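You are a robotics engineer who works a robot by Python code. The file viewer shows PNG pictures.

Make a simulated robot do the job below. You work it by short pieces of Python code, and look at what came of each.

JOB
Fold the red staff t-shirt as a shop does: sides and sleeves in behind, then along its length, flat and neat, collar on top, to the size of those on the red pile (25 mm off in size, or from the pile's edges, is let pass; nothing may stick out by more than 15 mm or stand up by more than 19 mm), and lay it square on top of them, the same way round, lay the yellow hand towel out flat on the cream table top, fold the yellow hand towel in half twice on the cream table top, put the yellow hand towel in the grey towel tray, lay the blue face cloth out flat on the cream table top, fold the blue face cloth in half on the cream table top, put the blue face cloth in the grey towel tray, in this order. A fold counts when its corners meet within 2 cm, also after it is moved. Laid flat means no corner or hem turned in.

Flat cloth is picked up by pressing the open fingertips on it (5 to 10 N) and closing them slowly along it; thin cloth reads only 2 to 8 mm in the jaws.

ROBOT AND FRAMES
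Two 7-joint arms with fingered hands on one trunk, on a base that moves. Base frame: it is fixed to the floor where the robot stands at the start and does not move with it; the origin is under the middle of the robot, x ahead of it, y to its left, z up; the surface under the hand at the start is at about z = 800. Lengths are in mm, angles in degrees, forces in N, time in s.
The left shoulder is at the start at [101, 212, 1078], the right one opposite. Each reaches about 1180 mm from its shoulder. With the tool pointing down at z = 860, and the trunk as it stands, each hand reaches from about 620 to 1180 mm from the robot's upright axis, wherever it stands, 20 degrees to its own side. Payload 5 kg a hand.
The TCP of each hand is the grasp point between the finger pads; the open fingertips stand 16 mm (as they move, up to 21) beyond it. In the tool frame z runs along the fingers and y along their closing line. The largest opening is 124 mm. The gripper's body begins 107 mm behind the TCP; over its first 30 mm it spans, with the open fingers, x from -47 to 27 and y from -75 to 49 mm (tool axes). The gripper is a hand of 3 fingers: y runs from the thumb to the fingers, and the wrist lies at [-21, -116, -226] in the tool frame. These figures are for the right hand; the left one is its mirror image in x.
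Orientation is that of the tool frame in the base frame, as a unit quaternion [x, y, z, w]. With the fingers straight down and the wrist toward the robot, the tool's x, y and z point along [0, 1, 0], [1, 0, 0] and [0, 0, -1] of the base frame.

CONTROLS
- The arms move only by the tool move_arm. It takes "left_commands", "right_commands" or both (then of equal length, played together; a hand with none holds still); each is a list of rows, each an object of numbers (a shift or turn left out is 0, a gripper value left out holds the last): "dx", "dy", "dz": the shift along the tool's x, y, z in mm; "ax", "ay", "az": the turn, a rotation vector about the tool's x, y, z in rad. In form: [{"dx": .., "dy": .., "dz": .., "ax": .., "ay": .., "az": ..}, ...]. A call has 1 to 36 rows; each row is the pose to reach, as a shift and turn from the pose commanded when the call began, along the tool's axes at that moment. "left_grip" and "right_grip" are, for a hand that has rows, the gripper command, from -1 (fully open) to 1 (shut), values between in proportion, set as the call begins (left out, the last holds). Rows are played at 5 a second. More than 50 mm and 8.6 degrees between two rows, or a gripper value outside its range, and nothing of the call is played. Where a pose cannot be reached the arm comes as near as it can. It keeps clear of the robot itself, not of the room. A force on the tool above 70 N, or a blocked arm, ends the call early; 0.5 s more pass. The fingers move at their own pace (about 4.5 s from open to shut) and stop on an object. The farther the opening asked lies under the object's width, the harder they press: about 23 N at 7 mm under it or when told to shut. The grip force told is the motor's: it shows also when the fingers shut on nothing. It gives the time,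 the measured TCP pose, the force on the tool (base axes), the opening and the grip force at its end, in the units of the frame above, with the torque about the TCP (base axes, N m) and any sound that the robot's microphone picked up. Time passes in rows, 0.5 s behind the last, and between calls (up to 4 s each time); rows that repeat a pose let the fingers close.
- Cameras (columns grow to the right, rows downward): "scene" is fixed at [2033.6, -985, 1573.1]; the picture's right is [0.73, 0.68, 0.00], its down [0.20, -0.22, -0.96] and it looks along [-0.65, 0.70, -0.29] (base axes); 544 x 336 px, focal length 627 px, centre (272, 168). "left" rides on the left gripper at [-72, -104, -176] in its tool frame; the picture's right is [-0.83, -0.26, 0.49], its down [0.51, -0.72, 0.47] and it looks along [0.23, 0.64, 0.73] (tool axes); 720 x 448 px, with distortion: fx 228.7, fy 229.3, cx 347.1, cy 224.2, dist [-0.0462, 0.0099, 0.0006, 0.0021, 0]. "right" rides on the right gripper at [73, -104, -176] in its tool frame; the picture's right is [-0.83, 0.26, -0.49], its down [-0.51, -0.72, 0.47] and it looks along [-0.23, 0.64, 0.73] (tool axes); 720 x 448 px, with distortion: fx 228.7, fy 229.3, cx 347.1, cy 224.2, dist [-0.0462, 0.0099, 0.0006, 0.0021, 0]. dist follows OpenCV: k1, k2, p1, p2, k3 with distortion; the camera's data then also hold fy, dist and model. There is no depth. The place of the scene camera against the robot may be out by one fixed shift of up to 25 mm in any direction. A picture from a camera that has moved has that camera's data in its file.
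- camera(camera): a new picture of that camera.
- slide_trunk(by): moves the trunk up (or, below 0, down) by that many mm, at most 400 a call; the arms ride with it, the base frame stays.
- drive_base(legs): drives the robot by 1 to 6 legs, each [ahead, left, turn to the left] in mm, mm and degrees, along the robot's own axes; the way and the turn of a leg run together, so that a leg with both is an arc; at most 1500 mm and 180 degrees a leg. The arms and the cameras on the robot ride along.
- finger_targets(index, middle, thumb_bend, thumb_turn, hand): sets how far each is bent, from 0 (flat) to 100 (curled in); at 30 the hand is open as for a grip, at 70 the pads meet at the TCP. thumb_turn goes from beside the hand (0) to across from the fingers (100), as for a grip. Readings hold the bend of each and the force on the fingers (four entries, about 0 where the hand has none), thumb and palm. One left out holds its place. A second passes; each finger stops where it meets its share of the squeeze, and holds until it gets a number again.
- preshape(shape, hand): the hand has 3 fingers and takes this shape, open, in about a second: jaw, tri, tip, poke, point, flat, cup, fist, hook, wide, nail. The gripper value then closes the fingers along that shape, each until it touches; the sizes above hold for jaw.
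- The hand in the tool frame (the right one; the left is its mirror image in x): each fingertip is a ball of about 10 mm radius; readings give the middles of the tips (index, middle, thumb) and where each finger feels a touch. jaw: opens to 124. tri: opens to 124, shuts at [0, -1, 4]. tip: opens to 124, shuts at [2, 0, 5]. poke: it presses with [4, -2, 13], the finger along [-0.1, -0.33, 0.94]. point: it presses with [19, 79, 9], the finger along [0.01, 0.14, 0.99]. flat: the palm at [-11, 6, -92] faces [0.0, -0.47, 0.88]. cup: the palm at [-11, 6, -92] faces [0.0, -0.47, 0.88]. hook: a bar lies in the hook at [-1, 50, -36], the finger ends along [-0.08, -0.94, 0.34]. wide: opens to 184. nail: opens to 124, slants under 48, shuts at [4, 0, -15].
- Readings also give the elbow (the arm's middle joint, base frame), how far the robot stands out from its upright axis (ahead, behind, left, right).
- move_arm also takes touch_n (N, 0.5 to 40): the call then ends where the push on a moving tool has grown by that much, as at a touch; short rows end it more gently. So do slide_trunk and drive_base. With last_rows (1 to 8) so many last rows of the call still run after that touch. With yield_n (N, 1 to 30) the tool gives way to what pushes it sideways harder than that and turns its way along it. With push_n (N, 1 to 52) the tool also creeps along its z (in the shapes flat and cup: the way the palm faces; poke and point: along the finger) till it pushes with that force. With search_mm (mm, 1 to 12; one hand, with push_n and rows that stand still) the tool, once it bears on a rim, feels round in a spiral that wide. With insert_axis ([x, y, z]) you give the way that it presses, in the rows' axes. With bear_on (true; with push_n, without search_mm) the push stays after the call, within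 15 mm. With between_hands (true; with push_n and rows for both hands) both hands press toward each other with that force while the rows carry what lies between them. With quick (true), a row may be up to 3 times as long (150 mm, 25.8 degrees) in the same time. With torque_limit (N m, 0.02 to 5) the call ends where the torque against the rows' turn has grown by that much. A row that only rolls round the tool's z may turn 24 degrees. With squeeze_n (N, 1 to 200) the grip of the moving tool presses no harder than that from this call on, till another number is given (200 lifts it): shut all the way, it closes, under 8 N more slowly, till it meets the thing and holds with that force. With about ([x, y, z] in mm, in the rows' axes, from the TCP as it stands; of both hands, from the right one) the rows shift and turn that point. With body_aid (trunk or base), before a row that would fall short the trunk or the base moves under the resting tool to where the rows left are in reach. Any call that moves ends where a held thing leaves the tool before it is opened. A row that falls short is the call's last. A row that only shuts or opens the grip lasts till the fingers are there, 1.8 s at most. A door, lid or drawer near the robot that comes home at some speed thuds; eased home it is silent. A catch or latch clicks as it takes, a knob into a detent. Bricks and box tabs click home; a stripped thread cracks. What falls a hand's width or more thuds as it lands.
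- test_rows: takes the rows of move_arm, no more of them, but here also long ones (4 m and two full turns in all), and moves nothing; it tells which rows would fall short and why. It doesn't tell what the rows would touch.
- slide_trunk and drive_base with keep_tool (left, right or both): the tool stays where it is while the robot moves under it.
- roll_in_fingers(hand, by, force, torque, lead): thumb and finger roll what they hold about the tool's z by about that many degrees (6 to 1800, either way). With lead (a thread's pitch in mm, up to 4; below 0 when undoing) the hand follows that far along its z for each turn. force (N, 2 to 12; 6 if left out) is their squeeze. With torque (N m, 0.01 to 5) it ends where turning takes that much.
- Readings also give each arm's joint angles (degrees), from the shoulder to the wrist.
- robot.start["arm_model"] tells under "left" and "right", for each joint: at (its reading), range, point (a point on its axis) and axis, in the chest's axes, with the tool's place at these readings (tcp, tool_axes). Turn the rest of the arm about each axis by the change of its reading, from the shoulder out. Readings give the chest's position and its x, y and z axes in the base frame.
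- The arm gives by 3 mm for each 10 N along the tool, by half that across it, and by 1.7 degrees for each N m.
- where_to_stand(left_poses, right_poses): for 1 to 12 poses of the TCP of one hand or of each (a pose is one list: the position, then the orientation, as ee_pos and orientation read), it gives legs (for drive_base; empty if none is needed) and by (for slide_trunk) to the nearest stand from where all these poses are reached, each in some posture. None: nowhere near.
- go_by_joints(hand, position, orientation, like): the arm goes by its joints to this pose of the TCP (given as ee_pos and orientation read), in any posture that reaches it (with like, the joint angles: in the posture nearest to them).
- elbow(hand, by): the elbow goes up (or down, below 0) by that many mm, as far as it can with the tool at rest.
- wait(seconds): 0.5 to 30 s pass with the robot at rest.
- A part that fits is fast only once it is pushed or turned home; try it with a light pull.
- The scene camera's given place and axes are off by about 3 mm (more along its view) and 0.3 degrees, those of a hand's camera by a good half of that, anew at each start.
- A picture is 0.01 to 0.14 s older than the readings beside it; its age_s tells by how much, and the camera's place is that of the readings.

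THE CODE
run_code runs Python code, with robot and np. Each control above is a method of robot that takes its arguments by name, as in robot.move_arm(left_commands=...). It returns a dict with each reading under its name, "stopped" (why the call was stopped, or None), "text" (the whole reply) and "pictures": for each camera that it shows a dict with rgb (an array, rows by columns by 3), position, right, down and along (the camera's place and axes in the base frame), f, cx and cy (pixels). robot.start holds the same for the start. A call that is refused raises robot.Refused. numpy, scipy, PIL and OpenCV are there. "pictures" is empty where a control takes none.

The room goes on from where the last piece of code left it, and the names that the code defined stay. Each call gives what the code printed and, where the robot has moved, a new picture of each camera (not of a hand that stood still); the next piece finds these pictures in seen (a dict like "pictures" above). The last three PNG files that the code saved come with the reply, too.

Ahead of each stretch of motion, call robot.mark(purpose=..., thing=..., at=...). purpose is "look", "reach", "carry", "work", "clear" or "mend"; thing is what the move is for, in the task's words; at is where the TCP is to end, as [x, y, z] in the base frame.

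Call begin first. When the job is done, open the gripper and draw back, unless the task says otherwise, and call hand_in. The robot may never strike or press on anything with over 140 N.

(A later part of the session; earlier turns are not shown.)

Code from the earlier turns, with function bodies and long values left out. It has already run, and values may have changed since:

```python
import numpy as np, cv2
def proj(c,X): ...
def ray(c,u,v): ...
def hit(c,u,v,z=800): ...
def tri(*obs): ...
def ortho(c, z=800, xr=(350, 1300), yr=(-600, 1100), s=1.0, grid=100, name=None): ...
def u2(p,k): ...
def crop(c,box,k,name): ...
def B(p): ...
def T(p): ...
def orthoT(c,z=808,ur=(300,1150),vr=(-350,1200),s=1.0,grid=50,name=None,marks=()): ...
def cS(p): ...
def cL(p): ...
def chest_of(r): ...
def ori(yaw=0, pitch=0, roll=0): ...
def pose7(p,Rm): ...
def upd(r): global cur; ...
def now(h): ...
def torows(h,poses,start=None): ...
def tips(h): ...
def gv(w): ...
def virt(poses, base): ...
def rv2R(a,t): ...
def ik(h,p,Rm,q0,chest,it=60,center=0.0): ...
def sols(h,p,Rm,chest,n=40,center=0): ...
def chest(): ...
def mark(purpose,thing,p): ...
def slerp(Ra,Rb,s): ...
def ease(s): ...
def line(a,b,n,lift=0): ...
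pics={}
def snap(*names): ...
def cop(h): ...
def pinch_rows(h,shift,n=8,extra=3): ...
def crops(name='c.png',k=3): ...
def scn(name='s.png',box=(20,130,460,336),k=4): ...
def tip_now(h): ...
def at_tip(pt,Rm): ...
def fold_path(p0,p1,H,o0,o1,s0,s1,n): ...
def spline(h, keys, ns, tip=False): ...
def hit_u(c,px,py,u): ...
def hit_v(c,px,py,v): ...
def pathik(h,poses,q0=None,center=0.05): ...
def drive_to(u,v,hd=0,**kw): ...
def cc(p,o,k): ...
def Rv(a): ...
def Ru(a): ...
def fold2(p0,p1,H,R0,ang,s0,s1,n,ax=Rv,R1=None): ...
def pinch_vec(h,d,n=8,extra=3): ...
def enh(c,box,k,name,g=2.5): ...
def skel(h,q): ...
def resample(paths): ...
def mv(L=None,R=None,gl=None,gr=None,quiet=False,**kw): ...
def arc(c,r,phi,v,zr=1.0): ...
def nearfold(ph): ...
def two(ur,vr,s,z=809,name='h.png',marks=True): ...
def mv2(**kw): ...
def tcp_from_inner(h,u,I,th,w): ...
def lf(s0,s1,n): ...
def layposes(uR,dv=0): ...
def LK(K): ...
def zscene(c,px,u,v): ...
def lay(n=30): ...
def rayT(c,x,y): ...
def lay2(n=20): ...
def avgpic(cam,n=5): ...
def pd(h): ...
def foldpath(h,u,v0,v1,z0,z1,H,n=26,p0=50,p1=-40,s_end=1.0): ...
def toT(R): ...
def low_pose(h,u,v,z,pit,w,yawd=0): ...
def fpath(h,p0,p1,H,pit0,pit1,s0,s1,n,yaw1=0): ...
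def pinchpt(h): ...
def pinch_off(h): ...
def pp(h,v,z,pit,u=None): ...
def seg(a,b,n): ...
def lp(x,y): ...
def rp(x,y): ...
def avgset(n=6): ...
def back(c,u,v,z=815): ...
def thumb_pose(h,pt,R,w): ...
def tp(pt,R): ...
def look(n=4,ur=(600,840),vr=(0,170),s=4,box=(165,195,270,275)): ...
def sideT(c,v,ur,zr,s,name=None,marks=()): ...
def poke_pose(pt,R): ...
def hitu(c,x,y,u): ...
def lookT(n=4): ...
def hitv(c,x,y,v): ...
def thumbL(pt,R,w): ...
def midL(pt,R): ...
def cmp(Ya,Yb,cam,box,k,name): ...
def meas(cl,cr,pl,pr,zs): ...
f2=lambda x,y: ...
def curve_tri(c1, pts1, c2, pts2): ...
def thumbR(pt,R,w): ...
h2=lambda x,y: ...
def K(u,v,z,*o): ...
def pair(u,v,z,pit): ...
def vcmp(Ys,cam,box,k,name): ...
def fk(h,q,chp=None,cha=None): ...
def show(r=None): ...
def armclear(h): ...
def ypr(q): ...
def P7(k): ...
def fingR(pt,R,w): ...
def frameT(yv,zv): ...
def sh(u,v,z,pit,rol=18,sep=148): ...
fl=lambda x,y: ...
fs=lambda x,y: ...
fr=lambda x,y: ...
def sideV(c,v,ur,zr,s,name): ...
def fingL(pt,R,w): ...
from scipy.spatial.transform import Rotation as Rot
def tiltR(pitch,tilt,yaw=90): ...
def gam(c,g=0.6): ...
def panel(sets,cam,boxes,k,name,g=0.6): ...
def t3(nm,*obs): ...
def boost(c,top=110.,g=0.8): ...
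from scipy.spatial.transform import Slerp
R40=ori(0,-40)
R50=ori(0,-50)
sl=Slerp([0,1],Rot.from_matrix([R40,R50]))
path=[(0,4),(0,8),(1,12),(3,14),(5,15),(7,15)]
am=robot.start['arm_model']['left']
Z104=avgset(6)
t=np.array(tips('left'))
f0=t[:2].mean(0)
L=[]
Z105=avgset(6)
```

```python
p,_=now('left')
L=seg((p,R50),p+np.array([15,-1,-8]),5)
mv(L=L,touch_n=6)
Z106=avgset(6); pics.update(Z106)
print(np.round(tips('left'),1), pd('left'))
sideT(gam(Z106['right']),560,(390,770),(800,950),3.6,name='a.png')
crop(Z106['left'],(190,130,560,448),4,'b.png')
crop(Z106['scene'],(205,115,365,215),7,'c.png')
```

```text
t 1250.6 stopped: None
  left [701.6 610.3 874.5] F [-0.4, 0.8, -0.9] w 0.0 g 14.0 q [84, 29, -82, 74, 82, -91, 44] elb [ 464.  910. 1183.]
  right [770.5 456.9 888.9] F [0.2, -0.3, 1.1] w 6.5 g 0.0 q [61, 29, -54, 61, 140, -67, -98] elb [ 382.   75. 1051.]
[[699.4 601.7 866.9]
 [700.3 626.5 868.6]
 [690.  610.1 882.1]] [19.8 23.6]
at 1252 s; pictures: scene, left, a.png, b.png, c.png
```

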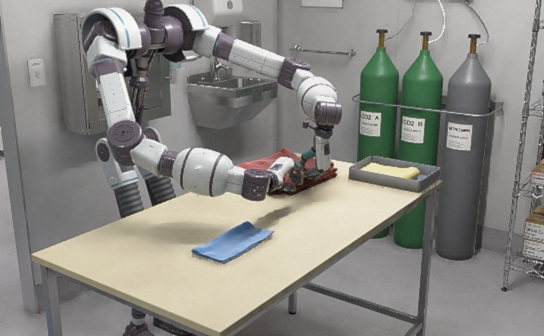

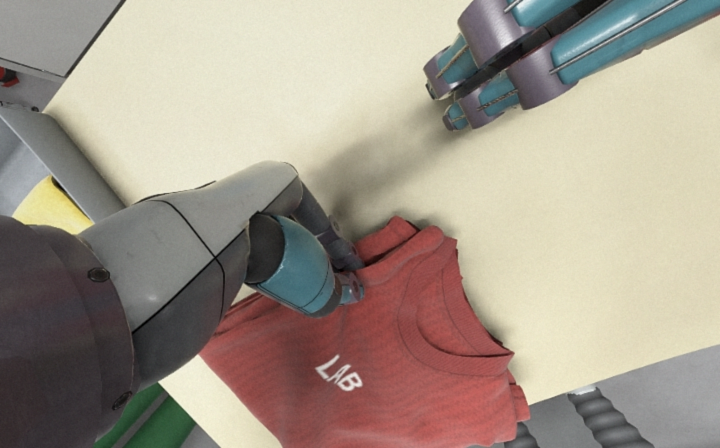

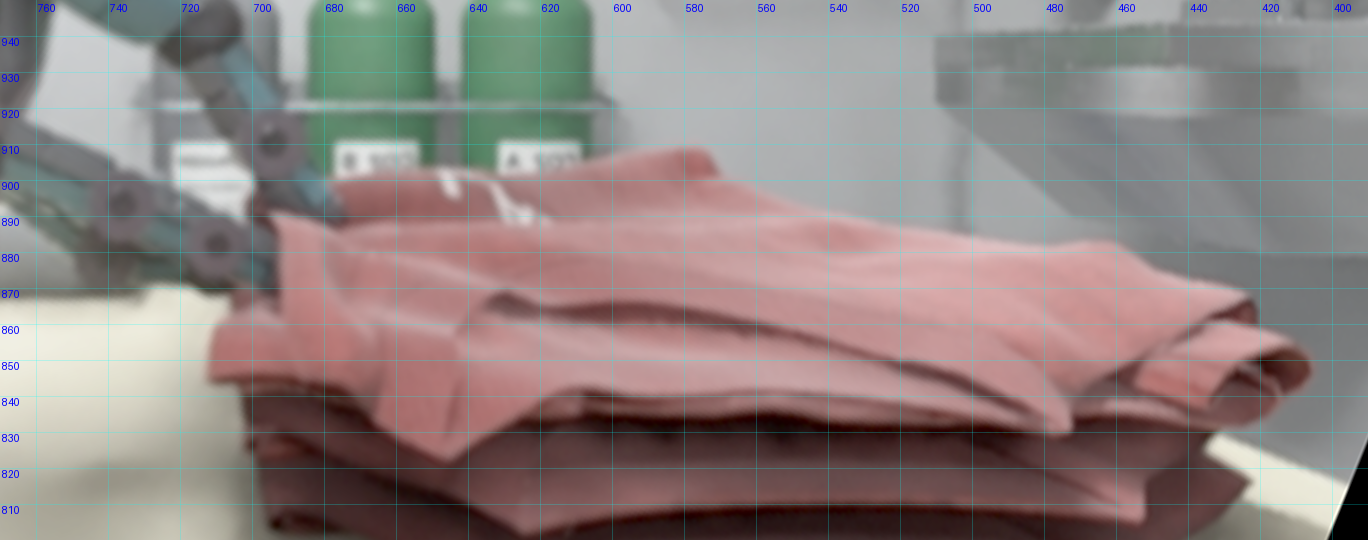

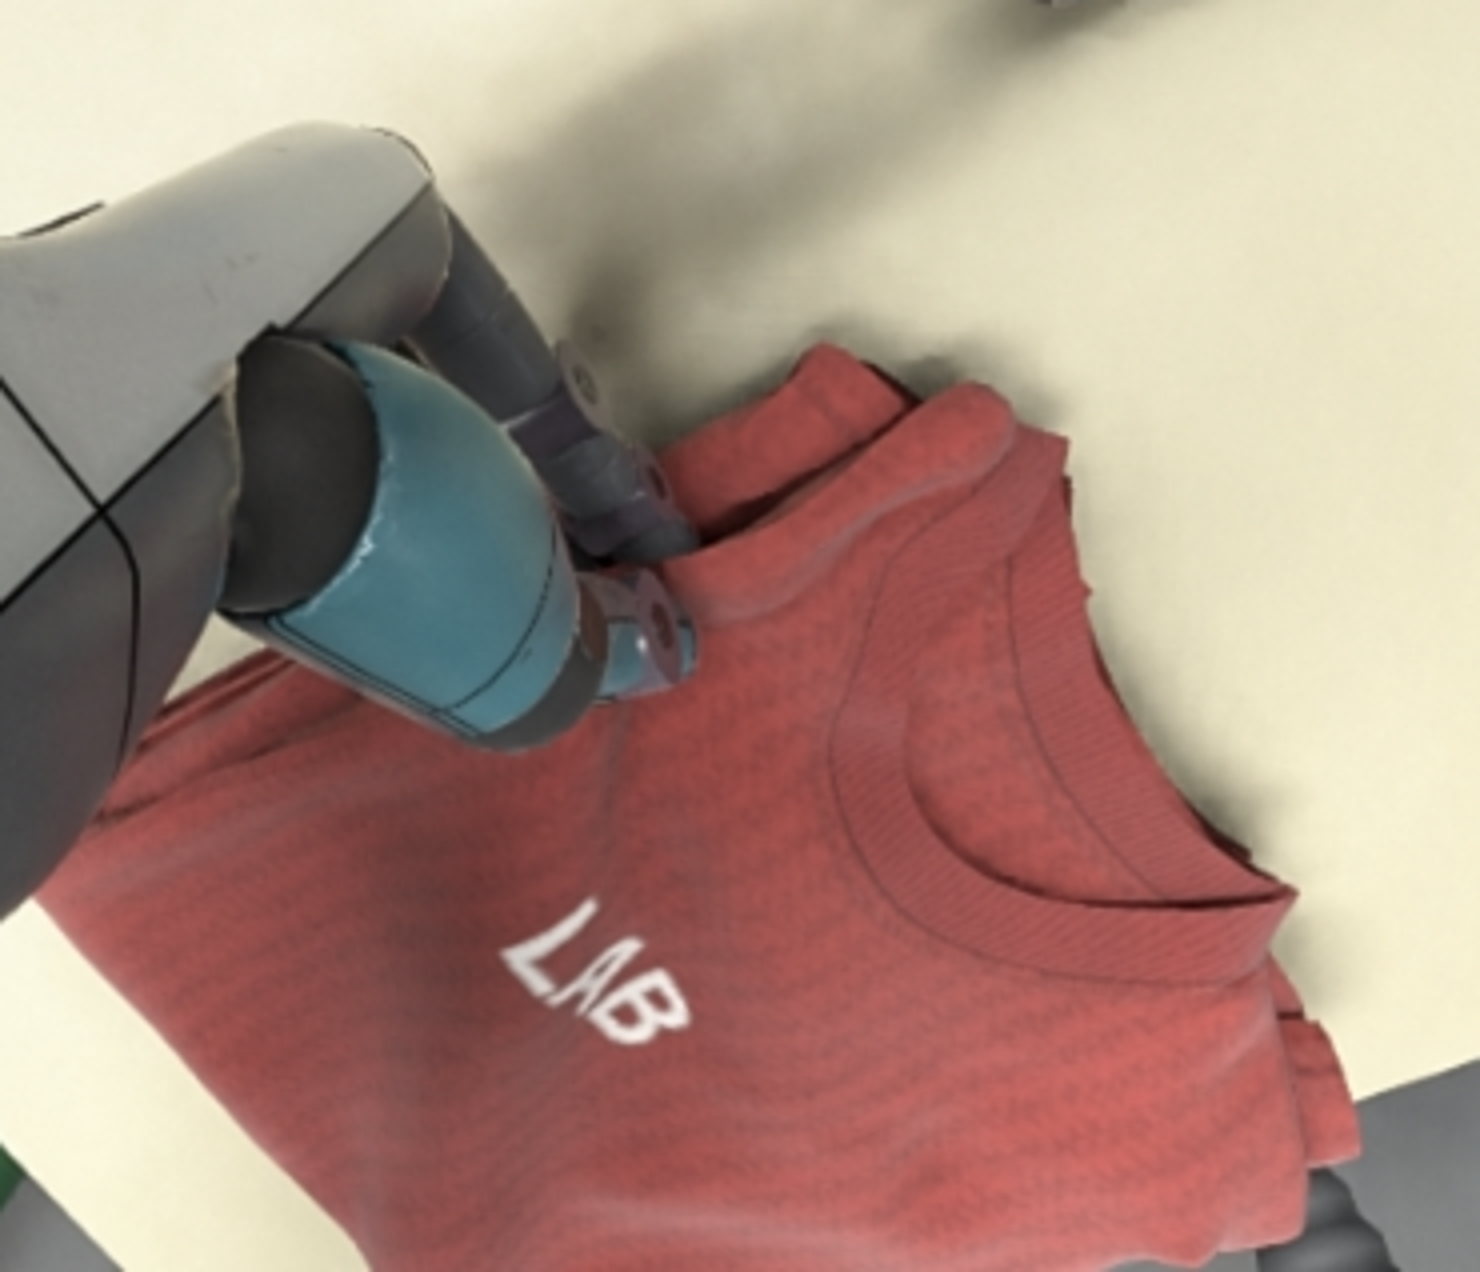

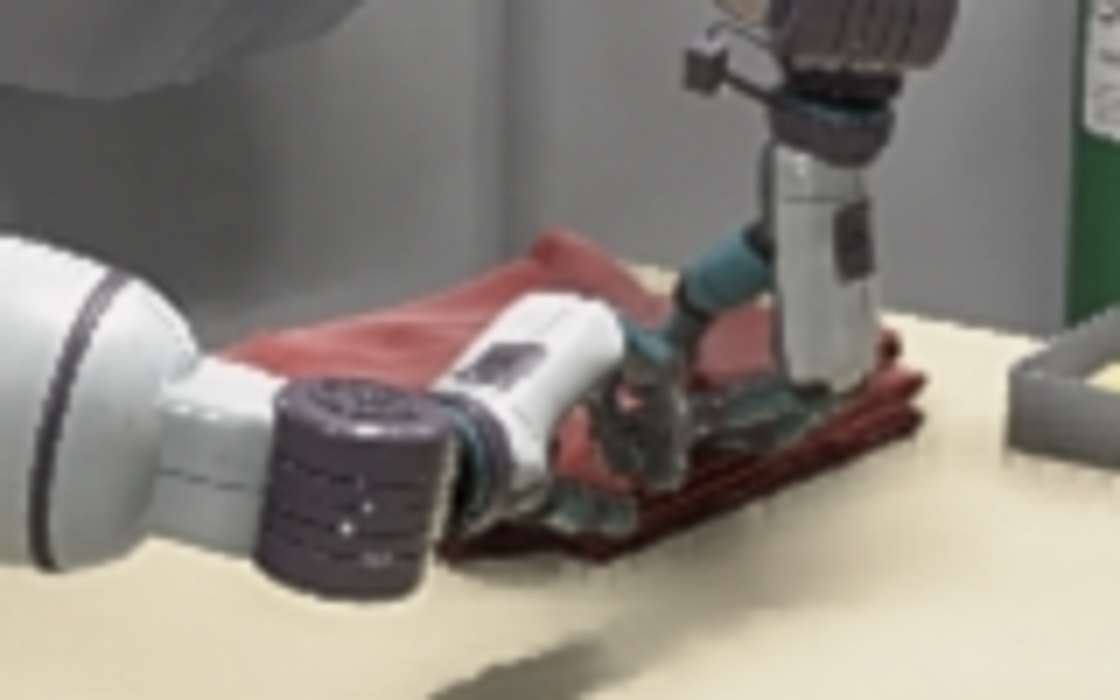

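```python
p,_=now('left')
L=seg((p,R50),p+np.array([-2,0,21]),5)
assert robot.test_rows(left_commands=torows('left',L))['text'].startswith('every')
mv(L=L)
Z107=avgset(6); pics.update(Z107)
print(np.round(tips('left'),1), pd('left'))
sideT(gam(Z107['right']),560,(390,770),(800,950),3.6,name='a.png')
crop(Z107['left'],(190,130,560,448),4,'b.png')
```

```text
t 1255.5 stopped: None
  left [699.3 610.5 896.6] F [-0.4, 1.0, -1.3] w 0.0 g 13.8 q [85, 30, -81, 75, 82, -93, 44] elb [ 464.  916. 1190.]
  right [770.6 457.  888.8] F [0.1, -0.3, 0.8] w 6.5 g 0.1 q [61, 29, -54, 61, 140, -67, -98] elb [ 382.   75. 1051.]
[[697.1 601.8 889. ]
 [698.1 626.6 890.6]
 [687.7 610.4 904.2]] [19.8 23.6]
at 1256 s; pictures: scene, left, a.png, b.png
```

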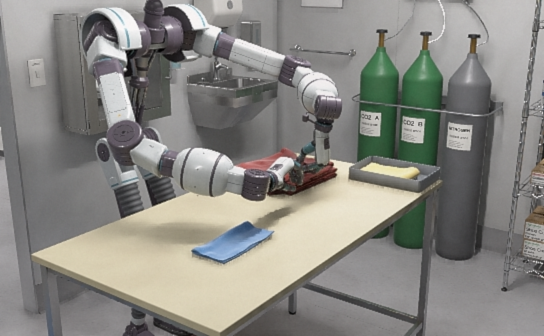

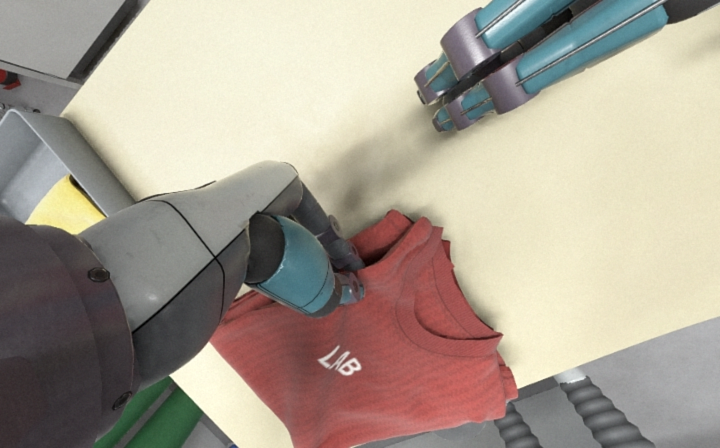

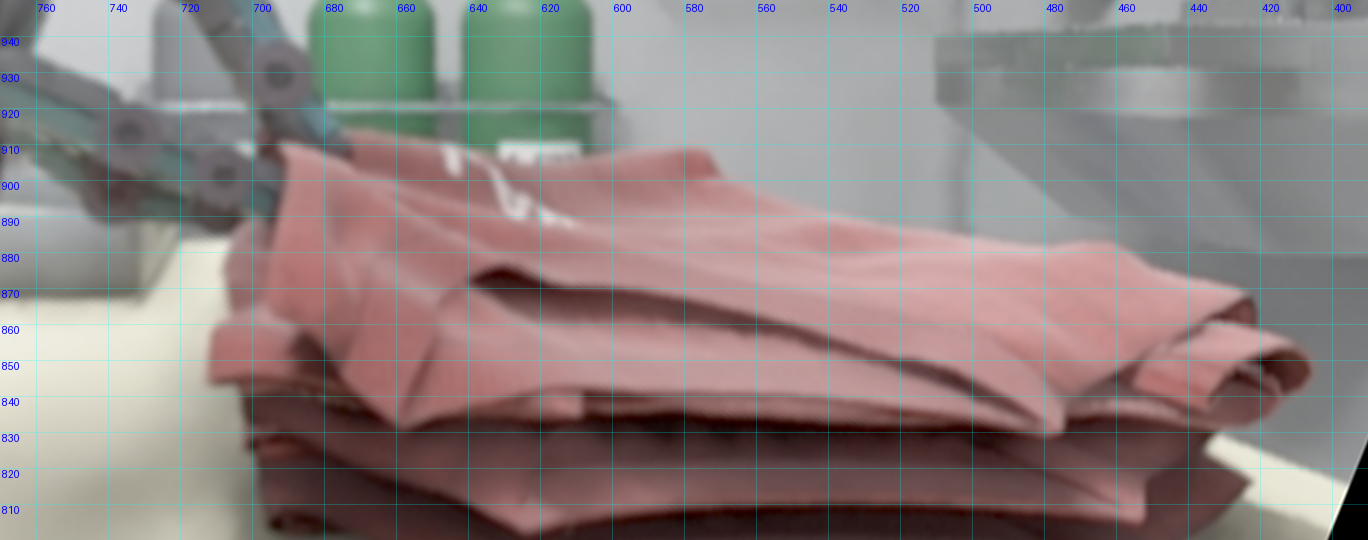

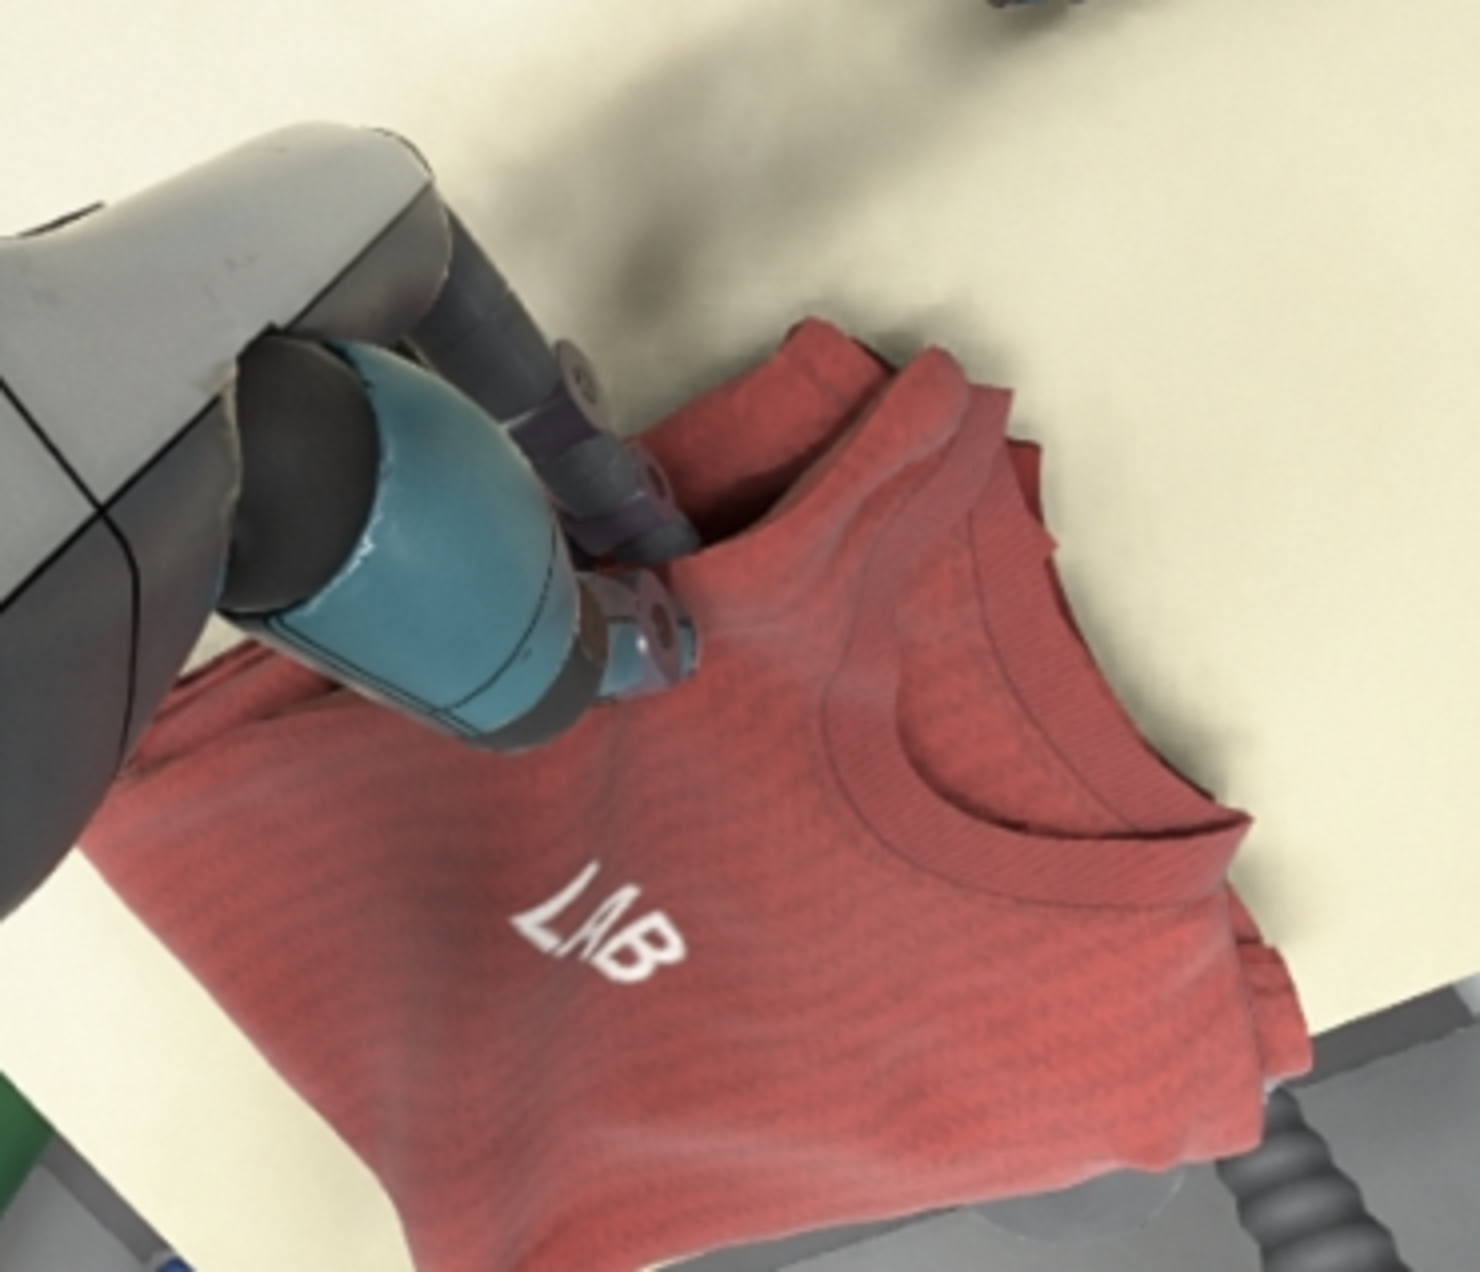

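```python
p,_=now('left')
L=[(p+np.array([du,0,dz]),R50) for du,dz in [(-2,-4),(-5,-8),(-8,-12),(-12,-15),(-16,-18),(-20,-19)]]
mv(L=L,touch_n=5)
Z108=avgset(6); pics.update(Z108)
print(np.round(tips('left'),1), pd('left'))
sideT(gam(Z108['right']),560,(390,770),(800,950),3.6,name='a.png')
crop(Z108['left'],(190,130,560,448),4,'b.png')
crop(Z108['scene'],(205,115,365,215),7,'c.png')
```

```text
t 1257.2 stopped: None
  left [679.5 609.9 876.5] F [0.0, 1.0, -1.0] w 0.0 g 13.6 q [83, 31, -82, 78, 81, -92, 46] elb [ 454.  925. 1179.]
  right [770.4 456.9 888.8] F [0.0, -0.3, 0.7] w 6.5 g 0.0 q [61, 29, -54, 61, 140, -67, -98] elb [ 382.   75. 1051.]
[[677.2 601.3 868.9]
 [678.3 626.1 870.5]
 [667.9 609.9 884.1]] [19.8 23.6]
at 1258 s; pictures: scene, left, a.png, b.png, c.png
```

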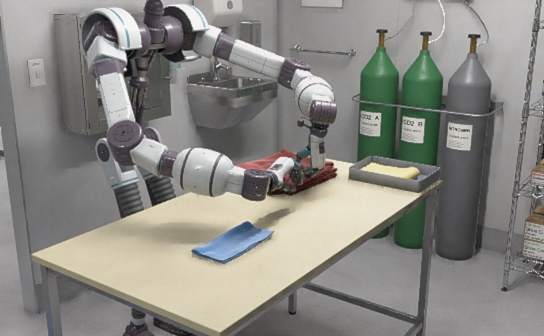

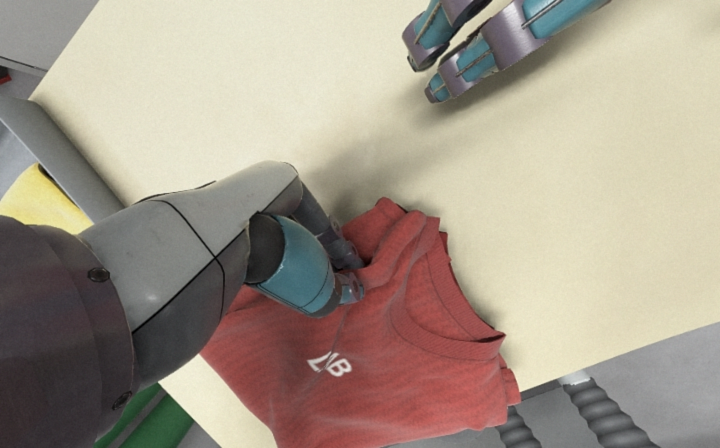

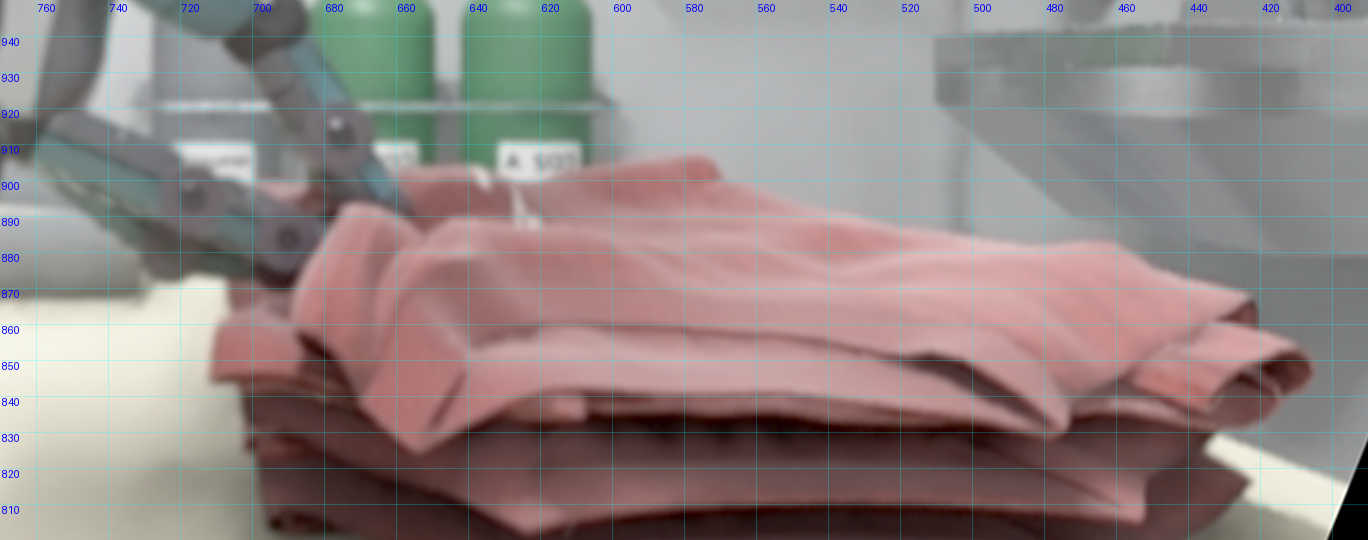

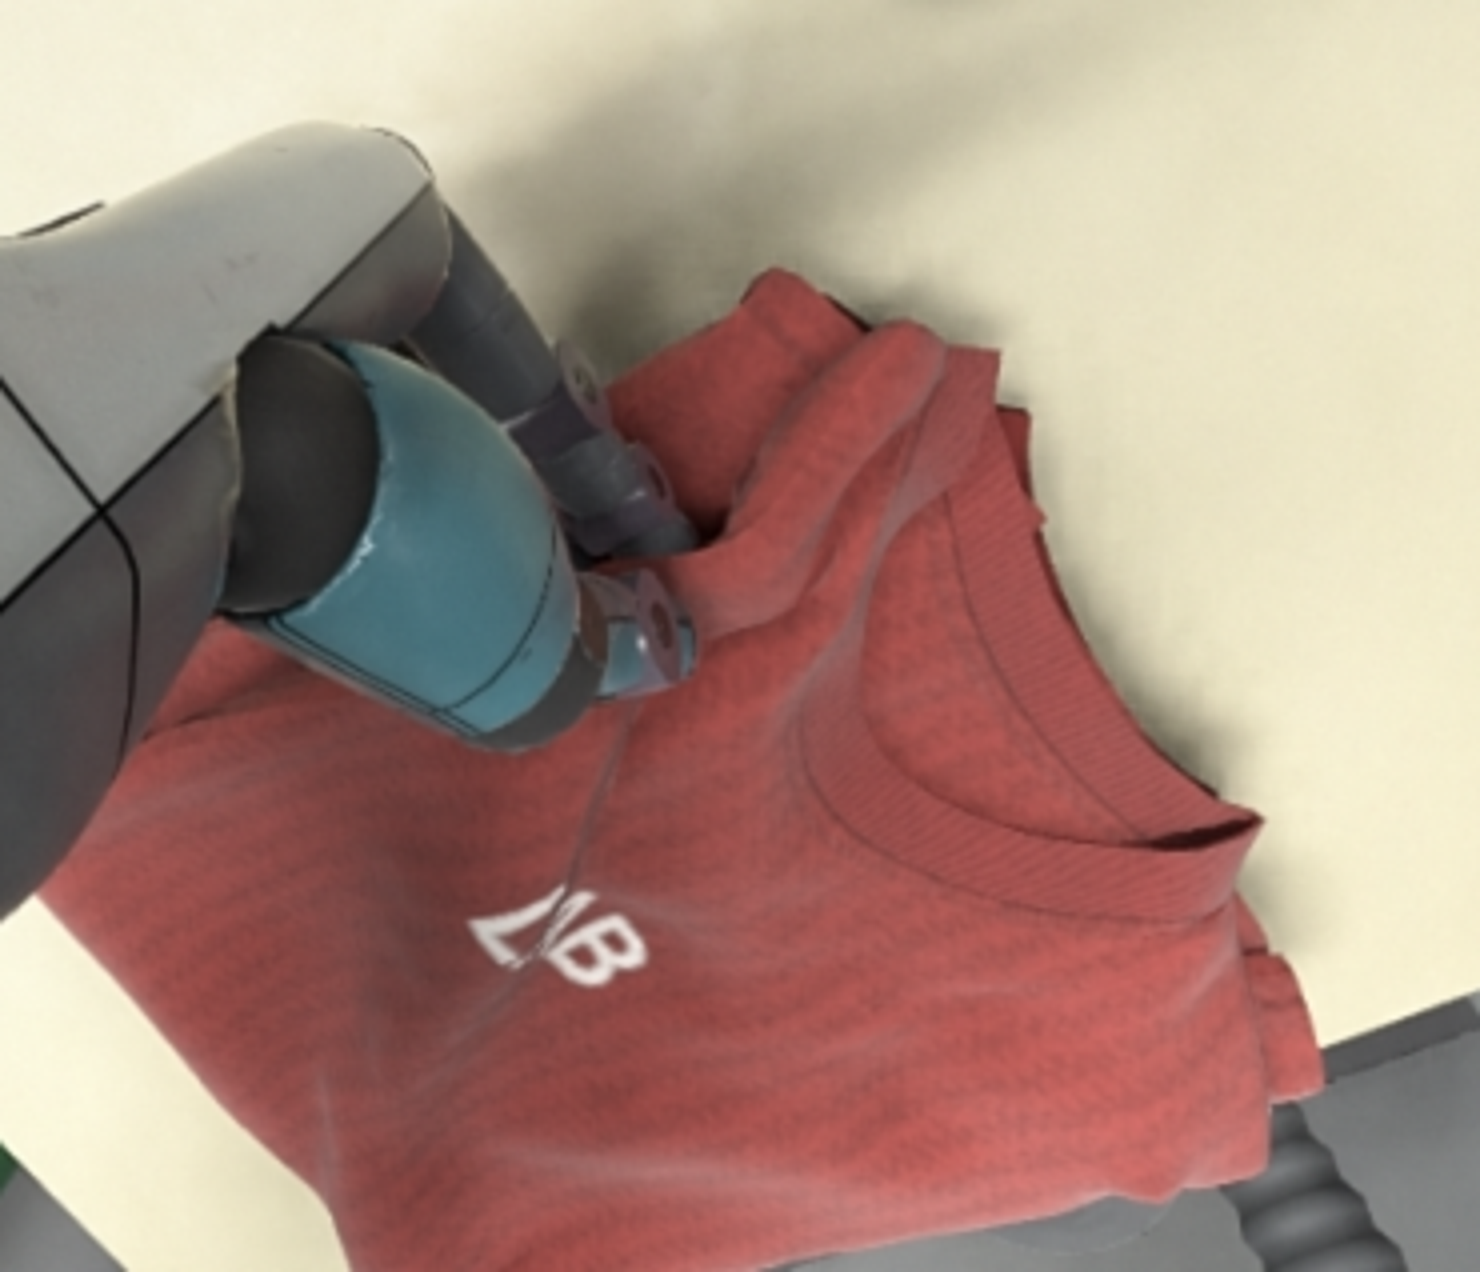

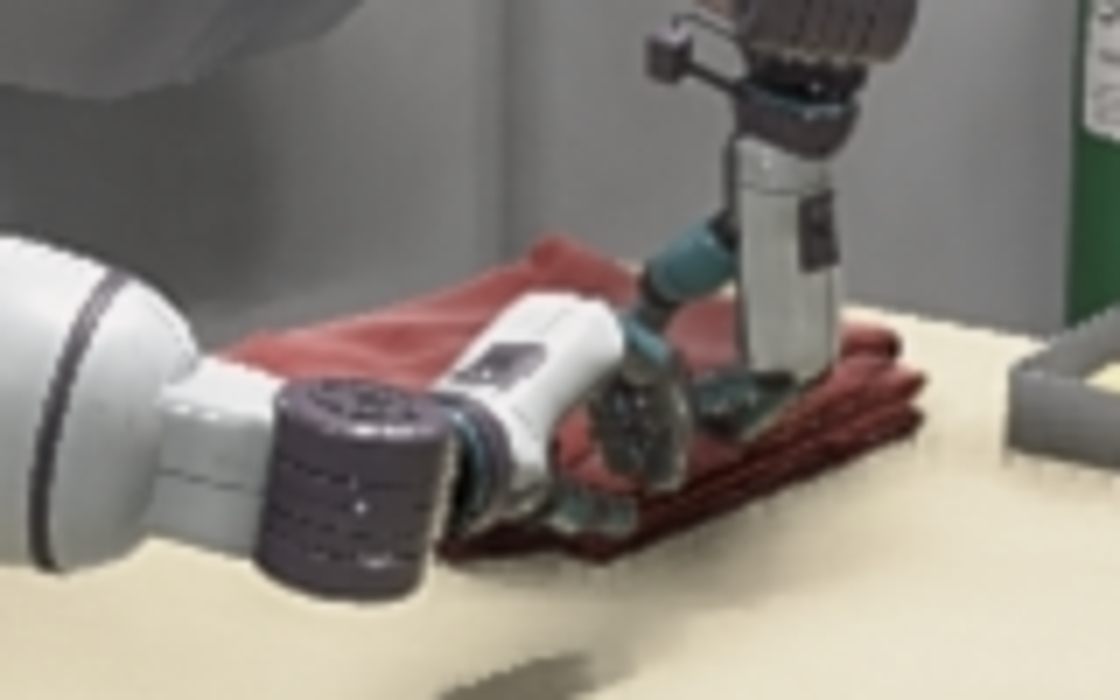

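```python
p,_=now('left')
L=[(p+np.array([du,0,dz]),R50) for du,dz in [(4,3),(9,6),(14,7),(19,6),(23,4),(25,2)]]
mv(L=L)
p1,_=now('left')
ya=toT(R50)[:,1]; print(ya)
t=np.array(tips('left')); f0=t[:2].mean(0)
L=[fingL(f0+np.array([du,0,0]),R50,w) for du,w in [(0,3),(1,9),(2,15),(4,21),(8,24),(16,24),(26,24),(38,24),(48,24)]]
assert robot.test_rows(left_commands=torows('left',L))['text'].startswith('every')
mark('clear','red staff t-shirt',L[-1][0])
mv(L=L,gl=gv(24))
Z109=avgset(6); pics.update(Z109)
print(np.round(tips('left'),1), pd('left'))
sideT(gam(Z109['right']),560,(390,770),(800,950),3.6,name='a.png')
crop(Z109['left'],(190,130,560,448),4,'b.png')
crop(Z109['scene'],(205,115,365,215),7,'c.png')
```

```text
t 1259.0 stopped: None
  left [704.4 610.2 879.3] F [-0.6, 1.1, -1.0] w 0.0 g 13.8 q [84, 29, -82, 73, 82, -91, 44] elb [ 465.  909. 1185.]
  right [770.5 456.9 888.8] F [0.3, -0.2, 0.8] w 6.5 g 0.0 q [61, 29, -54, 60, 140, -67, -99] elb [ 382.   76. 1052.]
[ 6.42787610e-01 -8.87111606e-18 -7.66044443e-01]
t 1261.3 stopped: None
  left [740.3 611.  892.4] F [0.0, 0.6, -1.0] w 25.1 g 0.1 q [86, 26, -81, 66, 82, -93, 39] elb [ 479.  883. 1192.]
  right [770.8 456.7 888.6] F [0.1, -0.5, 0.5] w 6.5 g 0.1 q [61, 29, -54, 60, 140, -67, -99] elb [ 382.   76. 1052.]
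[[749.7 601.4 872.3]
 [750.2 627.2 872. ]
 [723.2 610.5 907.8]] [45.3 47.8]
at 1261 s; pictures: scene, left, a.png, b.png, c.png
```

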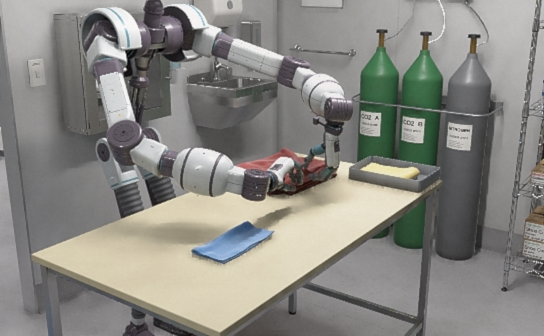

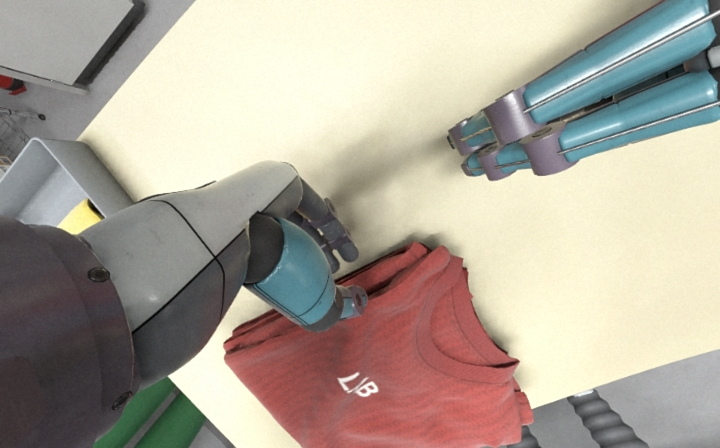

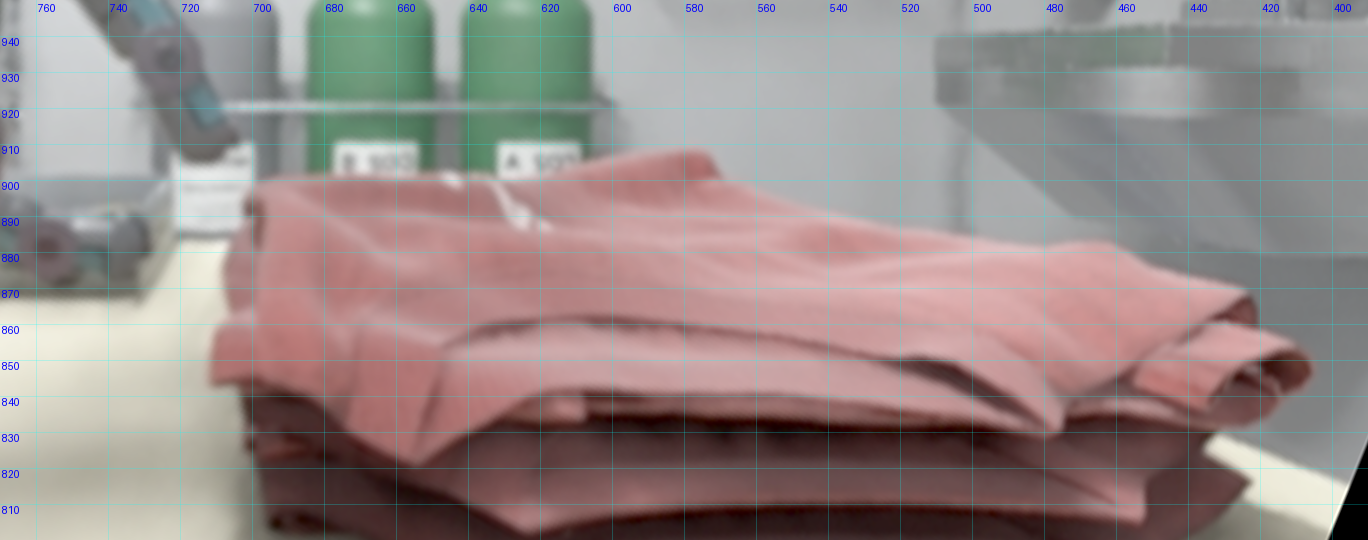

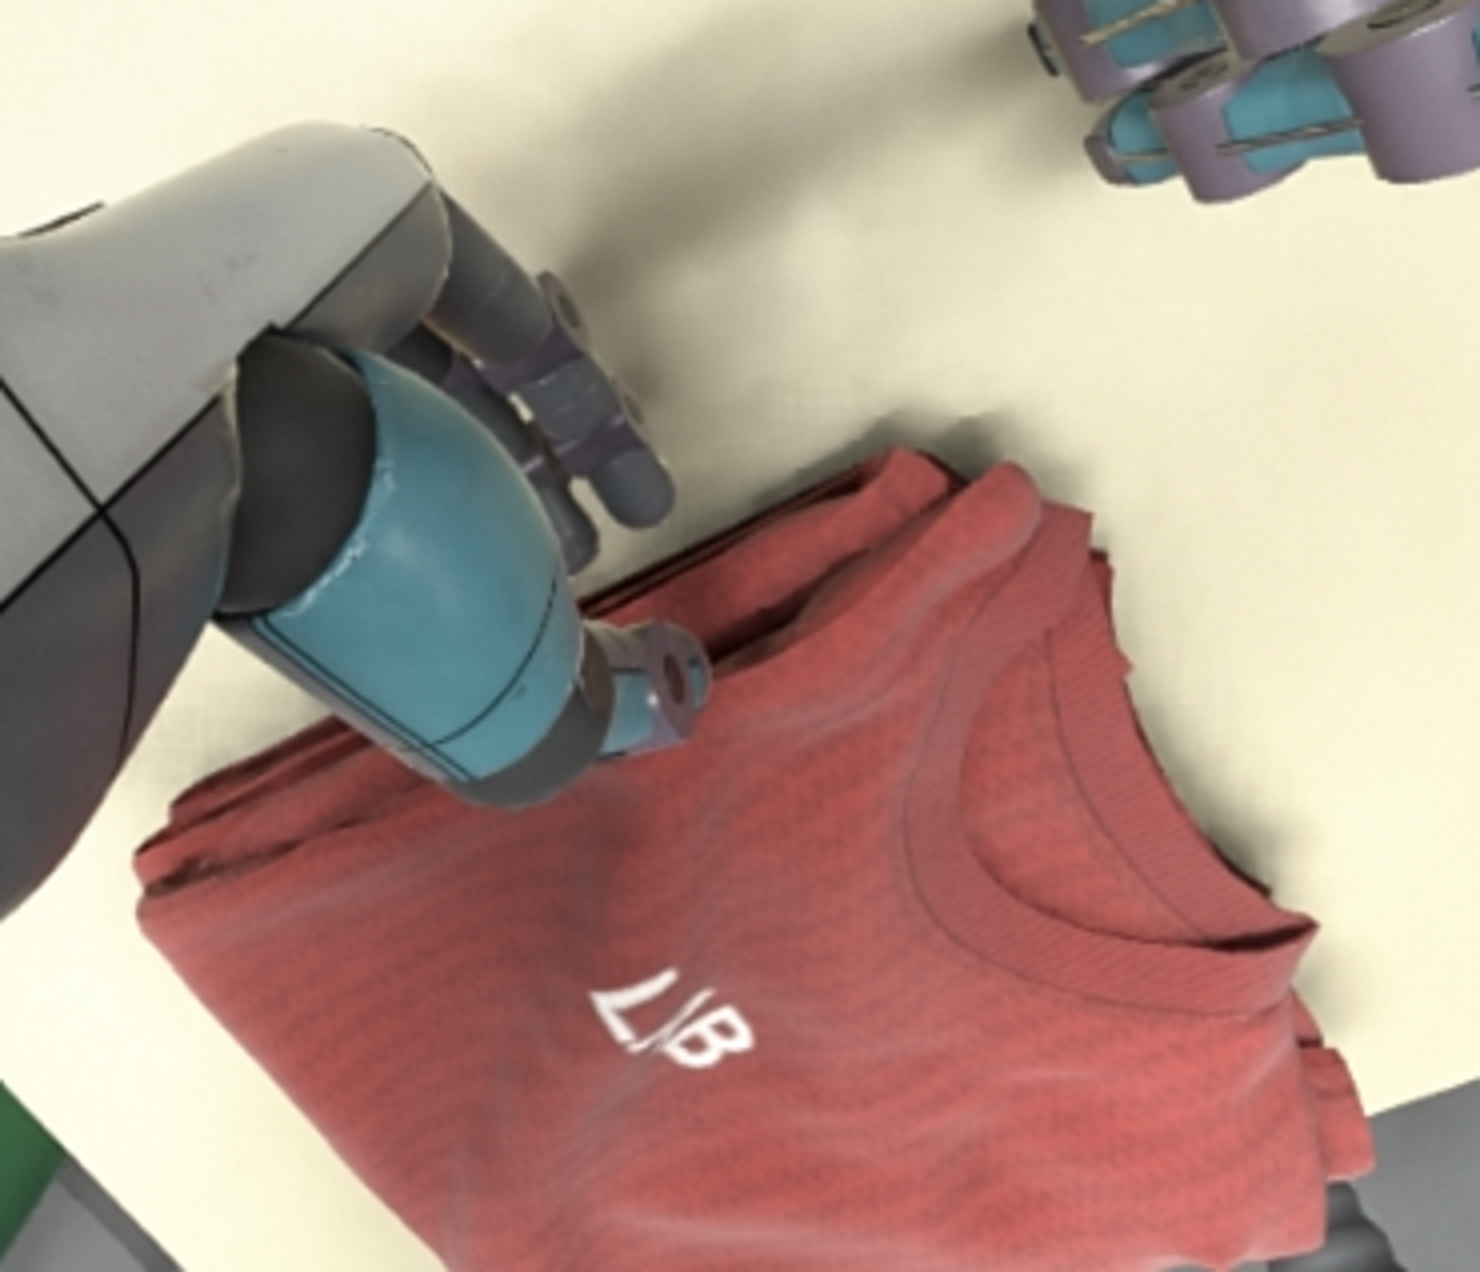

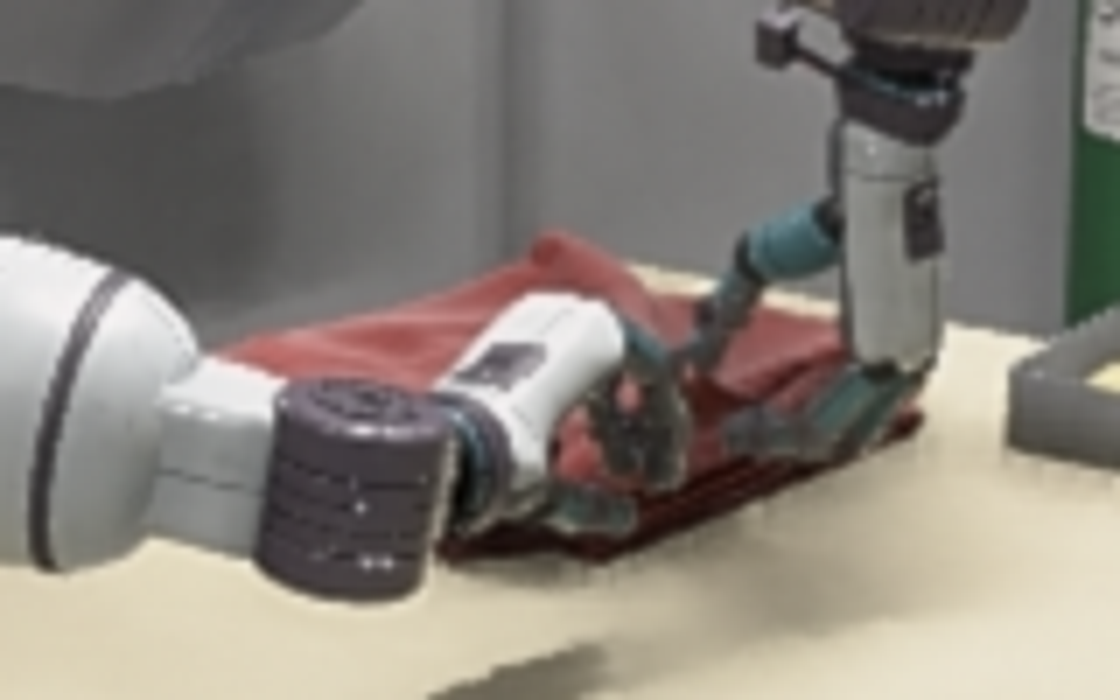

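```python
R0=ori(0,0)
L=spline('left',[K(728,615,925,0,-40),K(660,625,935,0,-15),K(606,632,900,0,0)],[3,4,4])
print(robot.test_rows(left_commands=torows('left',L))['text'][:40])
print([l[0].round(0).tolist() for l in L])
mark('mend','red staff t-shirt',np.array([586,632,869]))
mv(L=L,gl=gv(44))
print(armclear('left'))
Z110=avgset(6); pics.update(Z110)
print(np.round(tips('left'),1))
sideT(gam(Z110['right']),560,(390,770),(800,950),3.6,name='a.png')
orthoT(gam(Z110['left']),z=870,ur=(400,780),vr=(470,920),s=2.6,grid=50,name='b.png')
crop(Z110['scene'],(205,115,365,215),7,'c.png')
```

```text
every row is in reach
left fingertips at
[[739.0, 612.0, 900.0], [734.0, 613.0, 915.0], [728.0, 615.0, 925.0], [717.0, 617.0, 929.0], [698.0, 620.0, 932.0], [678.0, 623.0, 934.0], [660.0, 625.0, 935.0], [643.0, 627.0, 930.0], [625.0, 630.0, 918.0], [612.0, 631.0, 905.0], [606.0, 632.0, 900.0]]
t 1263.9 stopped: None
  left [605.3 631.9 900.4] F [0.3, -0.1, -1.0] w 44.8 g 0.1 q [76, 53, -87, 126, 27, -76, 81] elb [ 336. 1065. 1185.]
  right [770.5 457.  889.1] F [0.3, -0.4, 0.7] w 6.5 g 0.0 q [61, 29, -54, 61, 140, -67, -98] elb [ 383.   75. 1052.]
[([337.0, 1065.0], 1125), ([390.0, 921.0], 1092), ([421.0, 839.0], 1081), ([446.0, 769.0], 1077), ([489.0, 653.0], 1071)]
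[[637.7 623.7 895.2]
 [636.4 648.  895.9]
 [572.2 631.4 897.9]]
at 1264 s; pictures: scene, left, a.png, b.png, c.png
```

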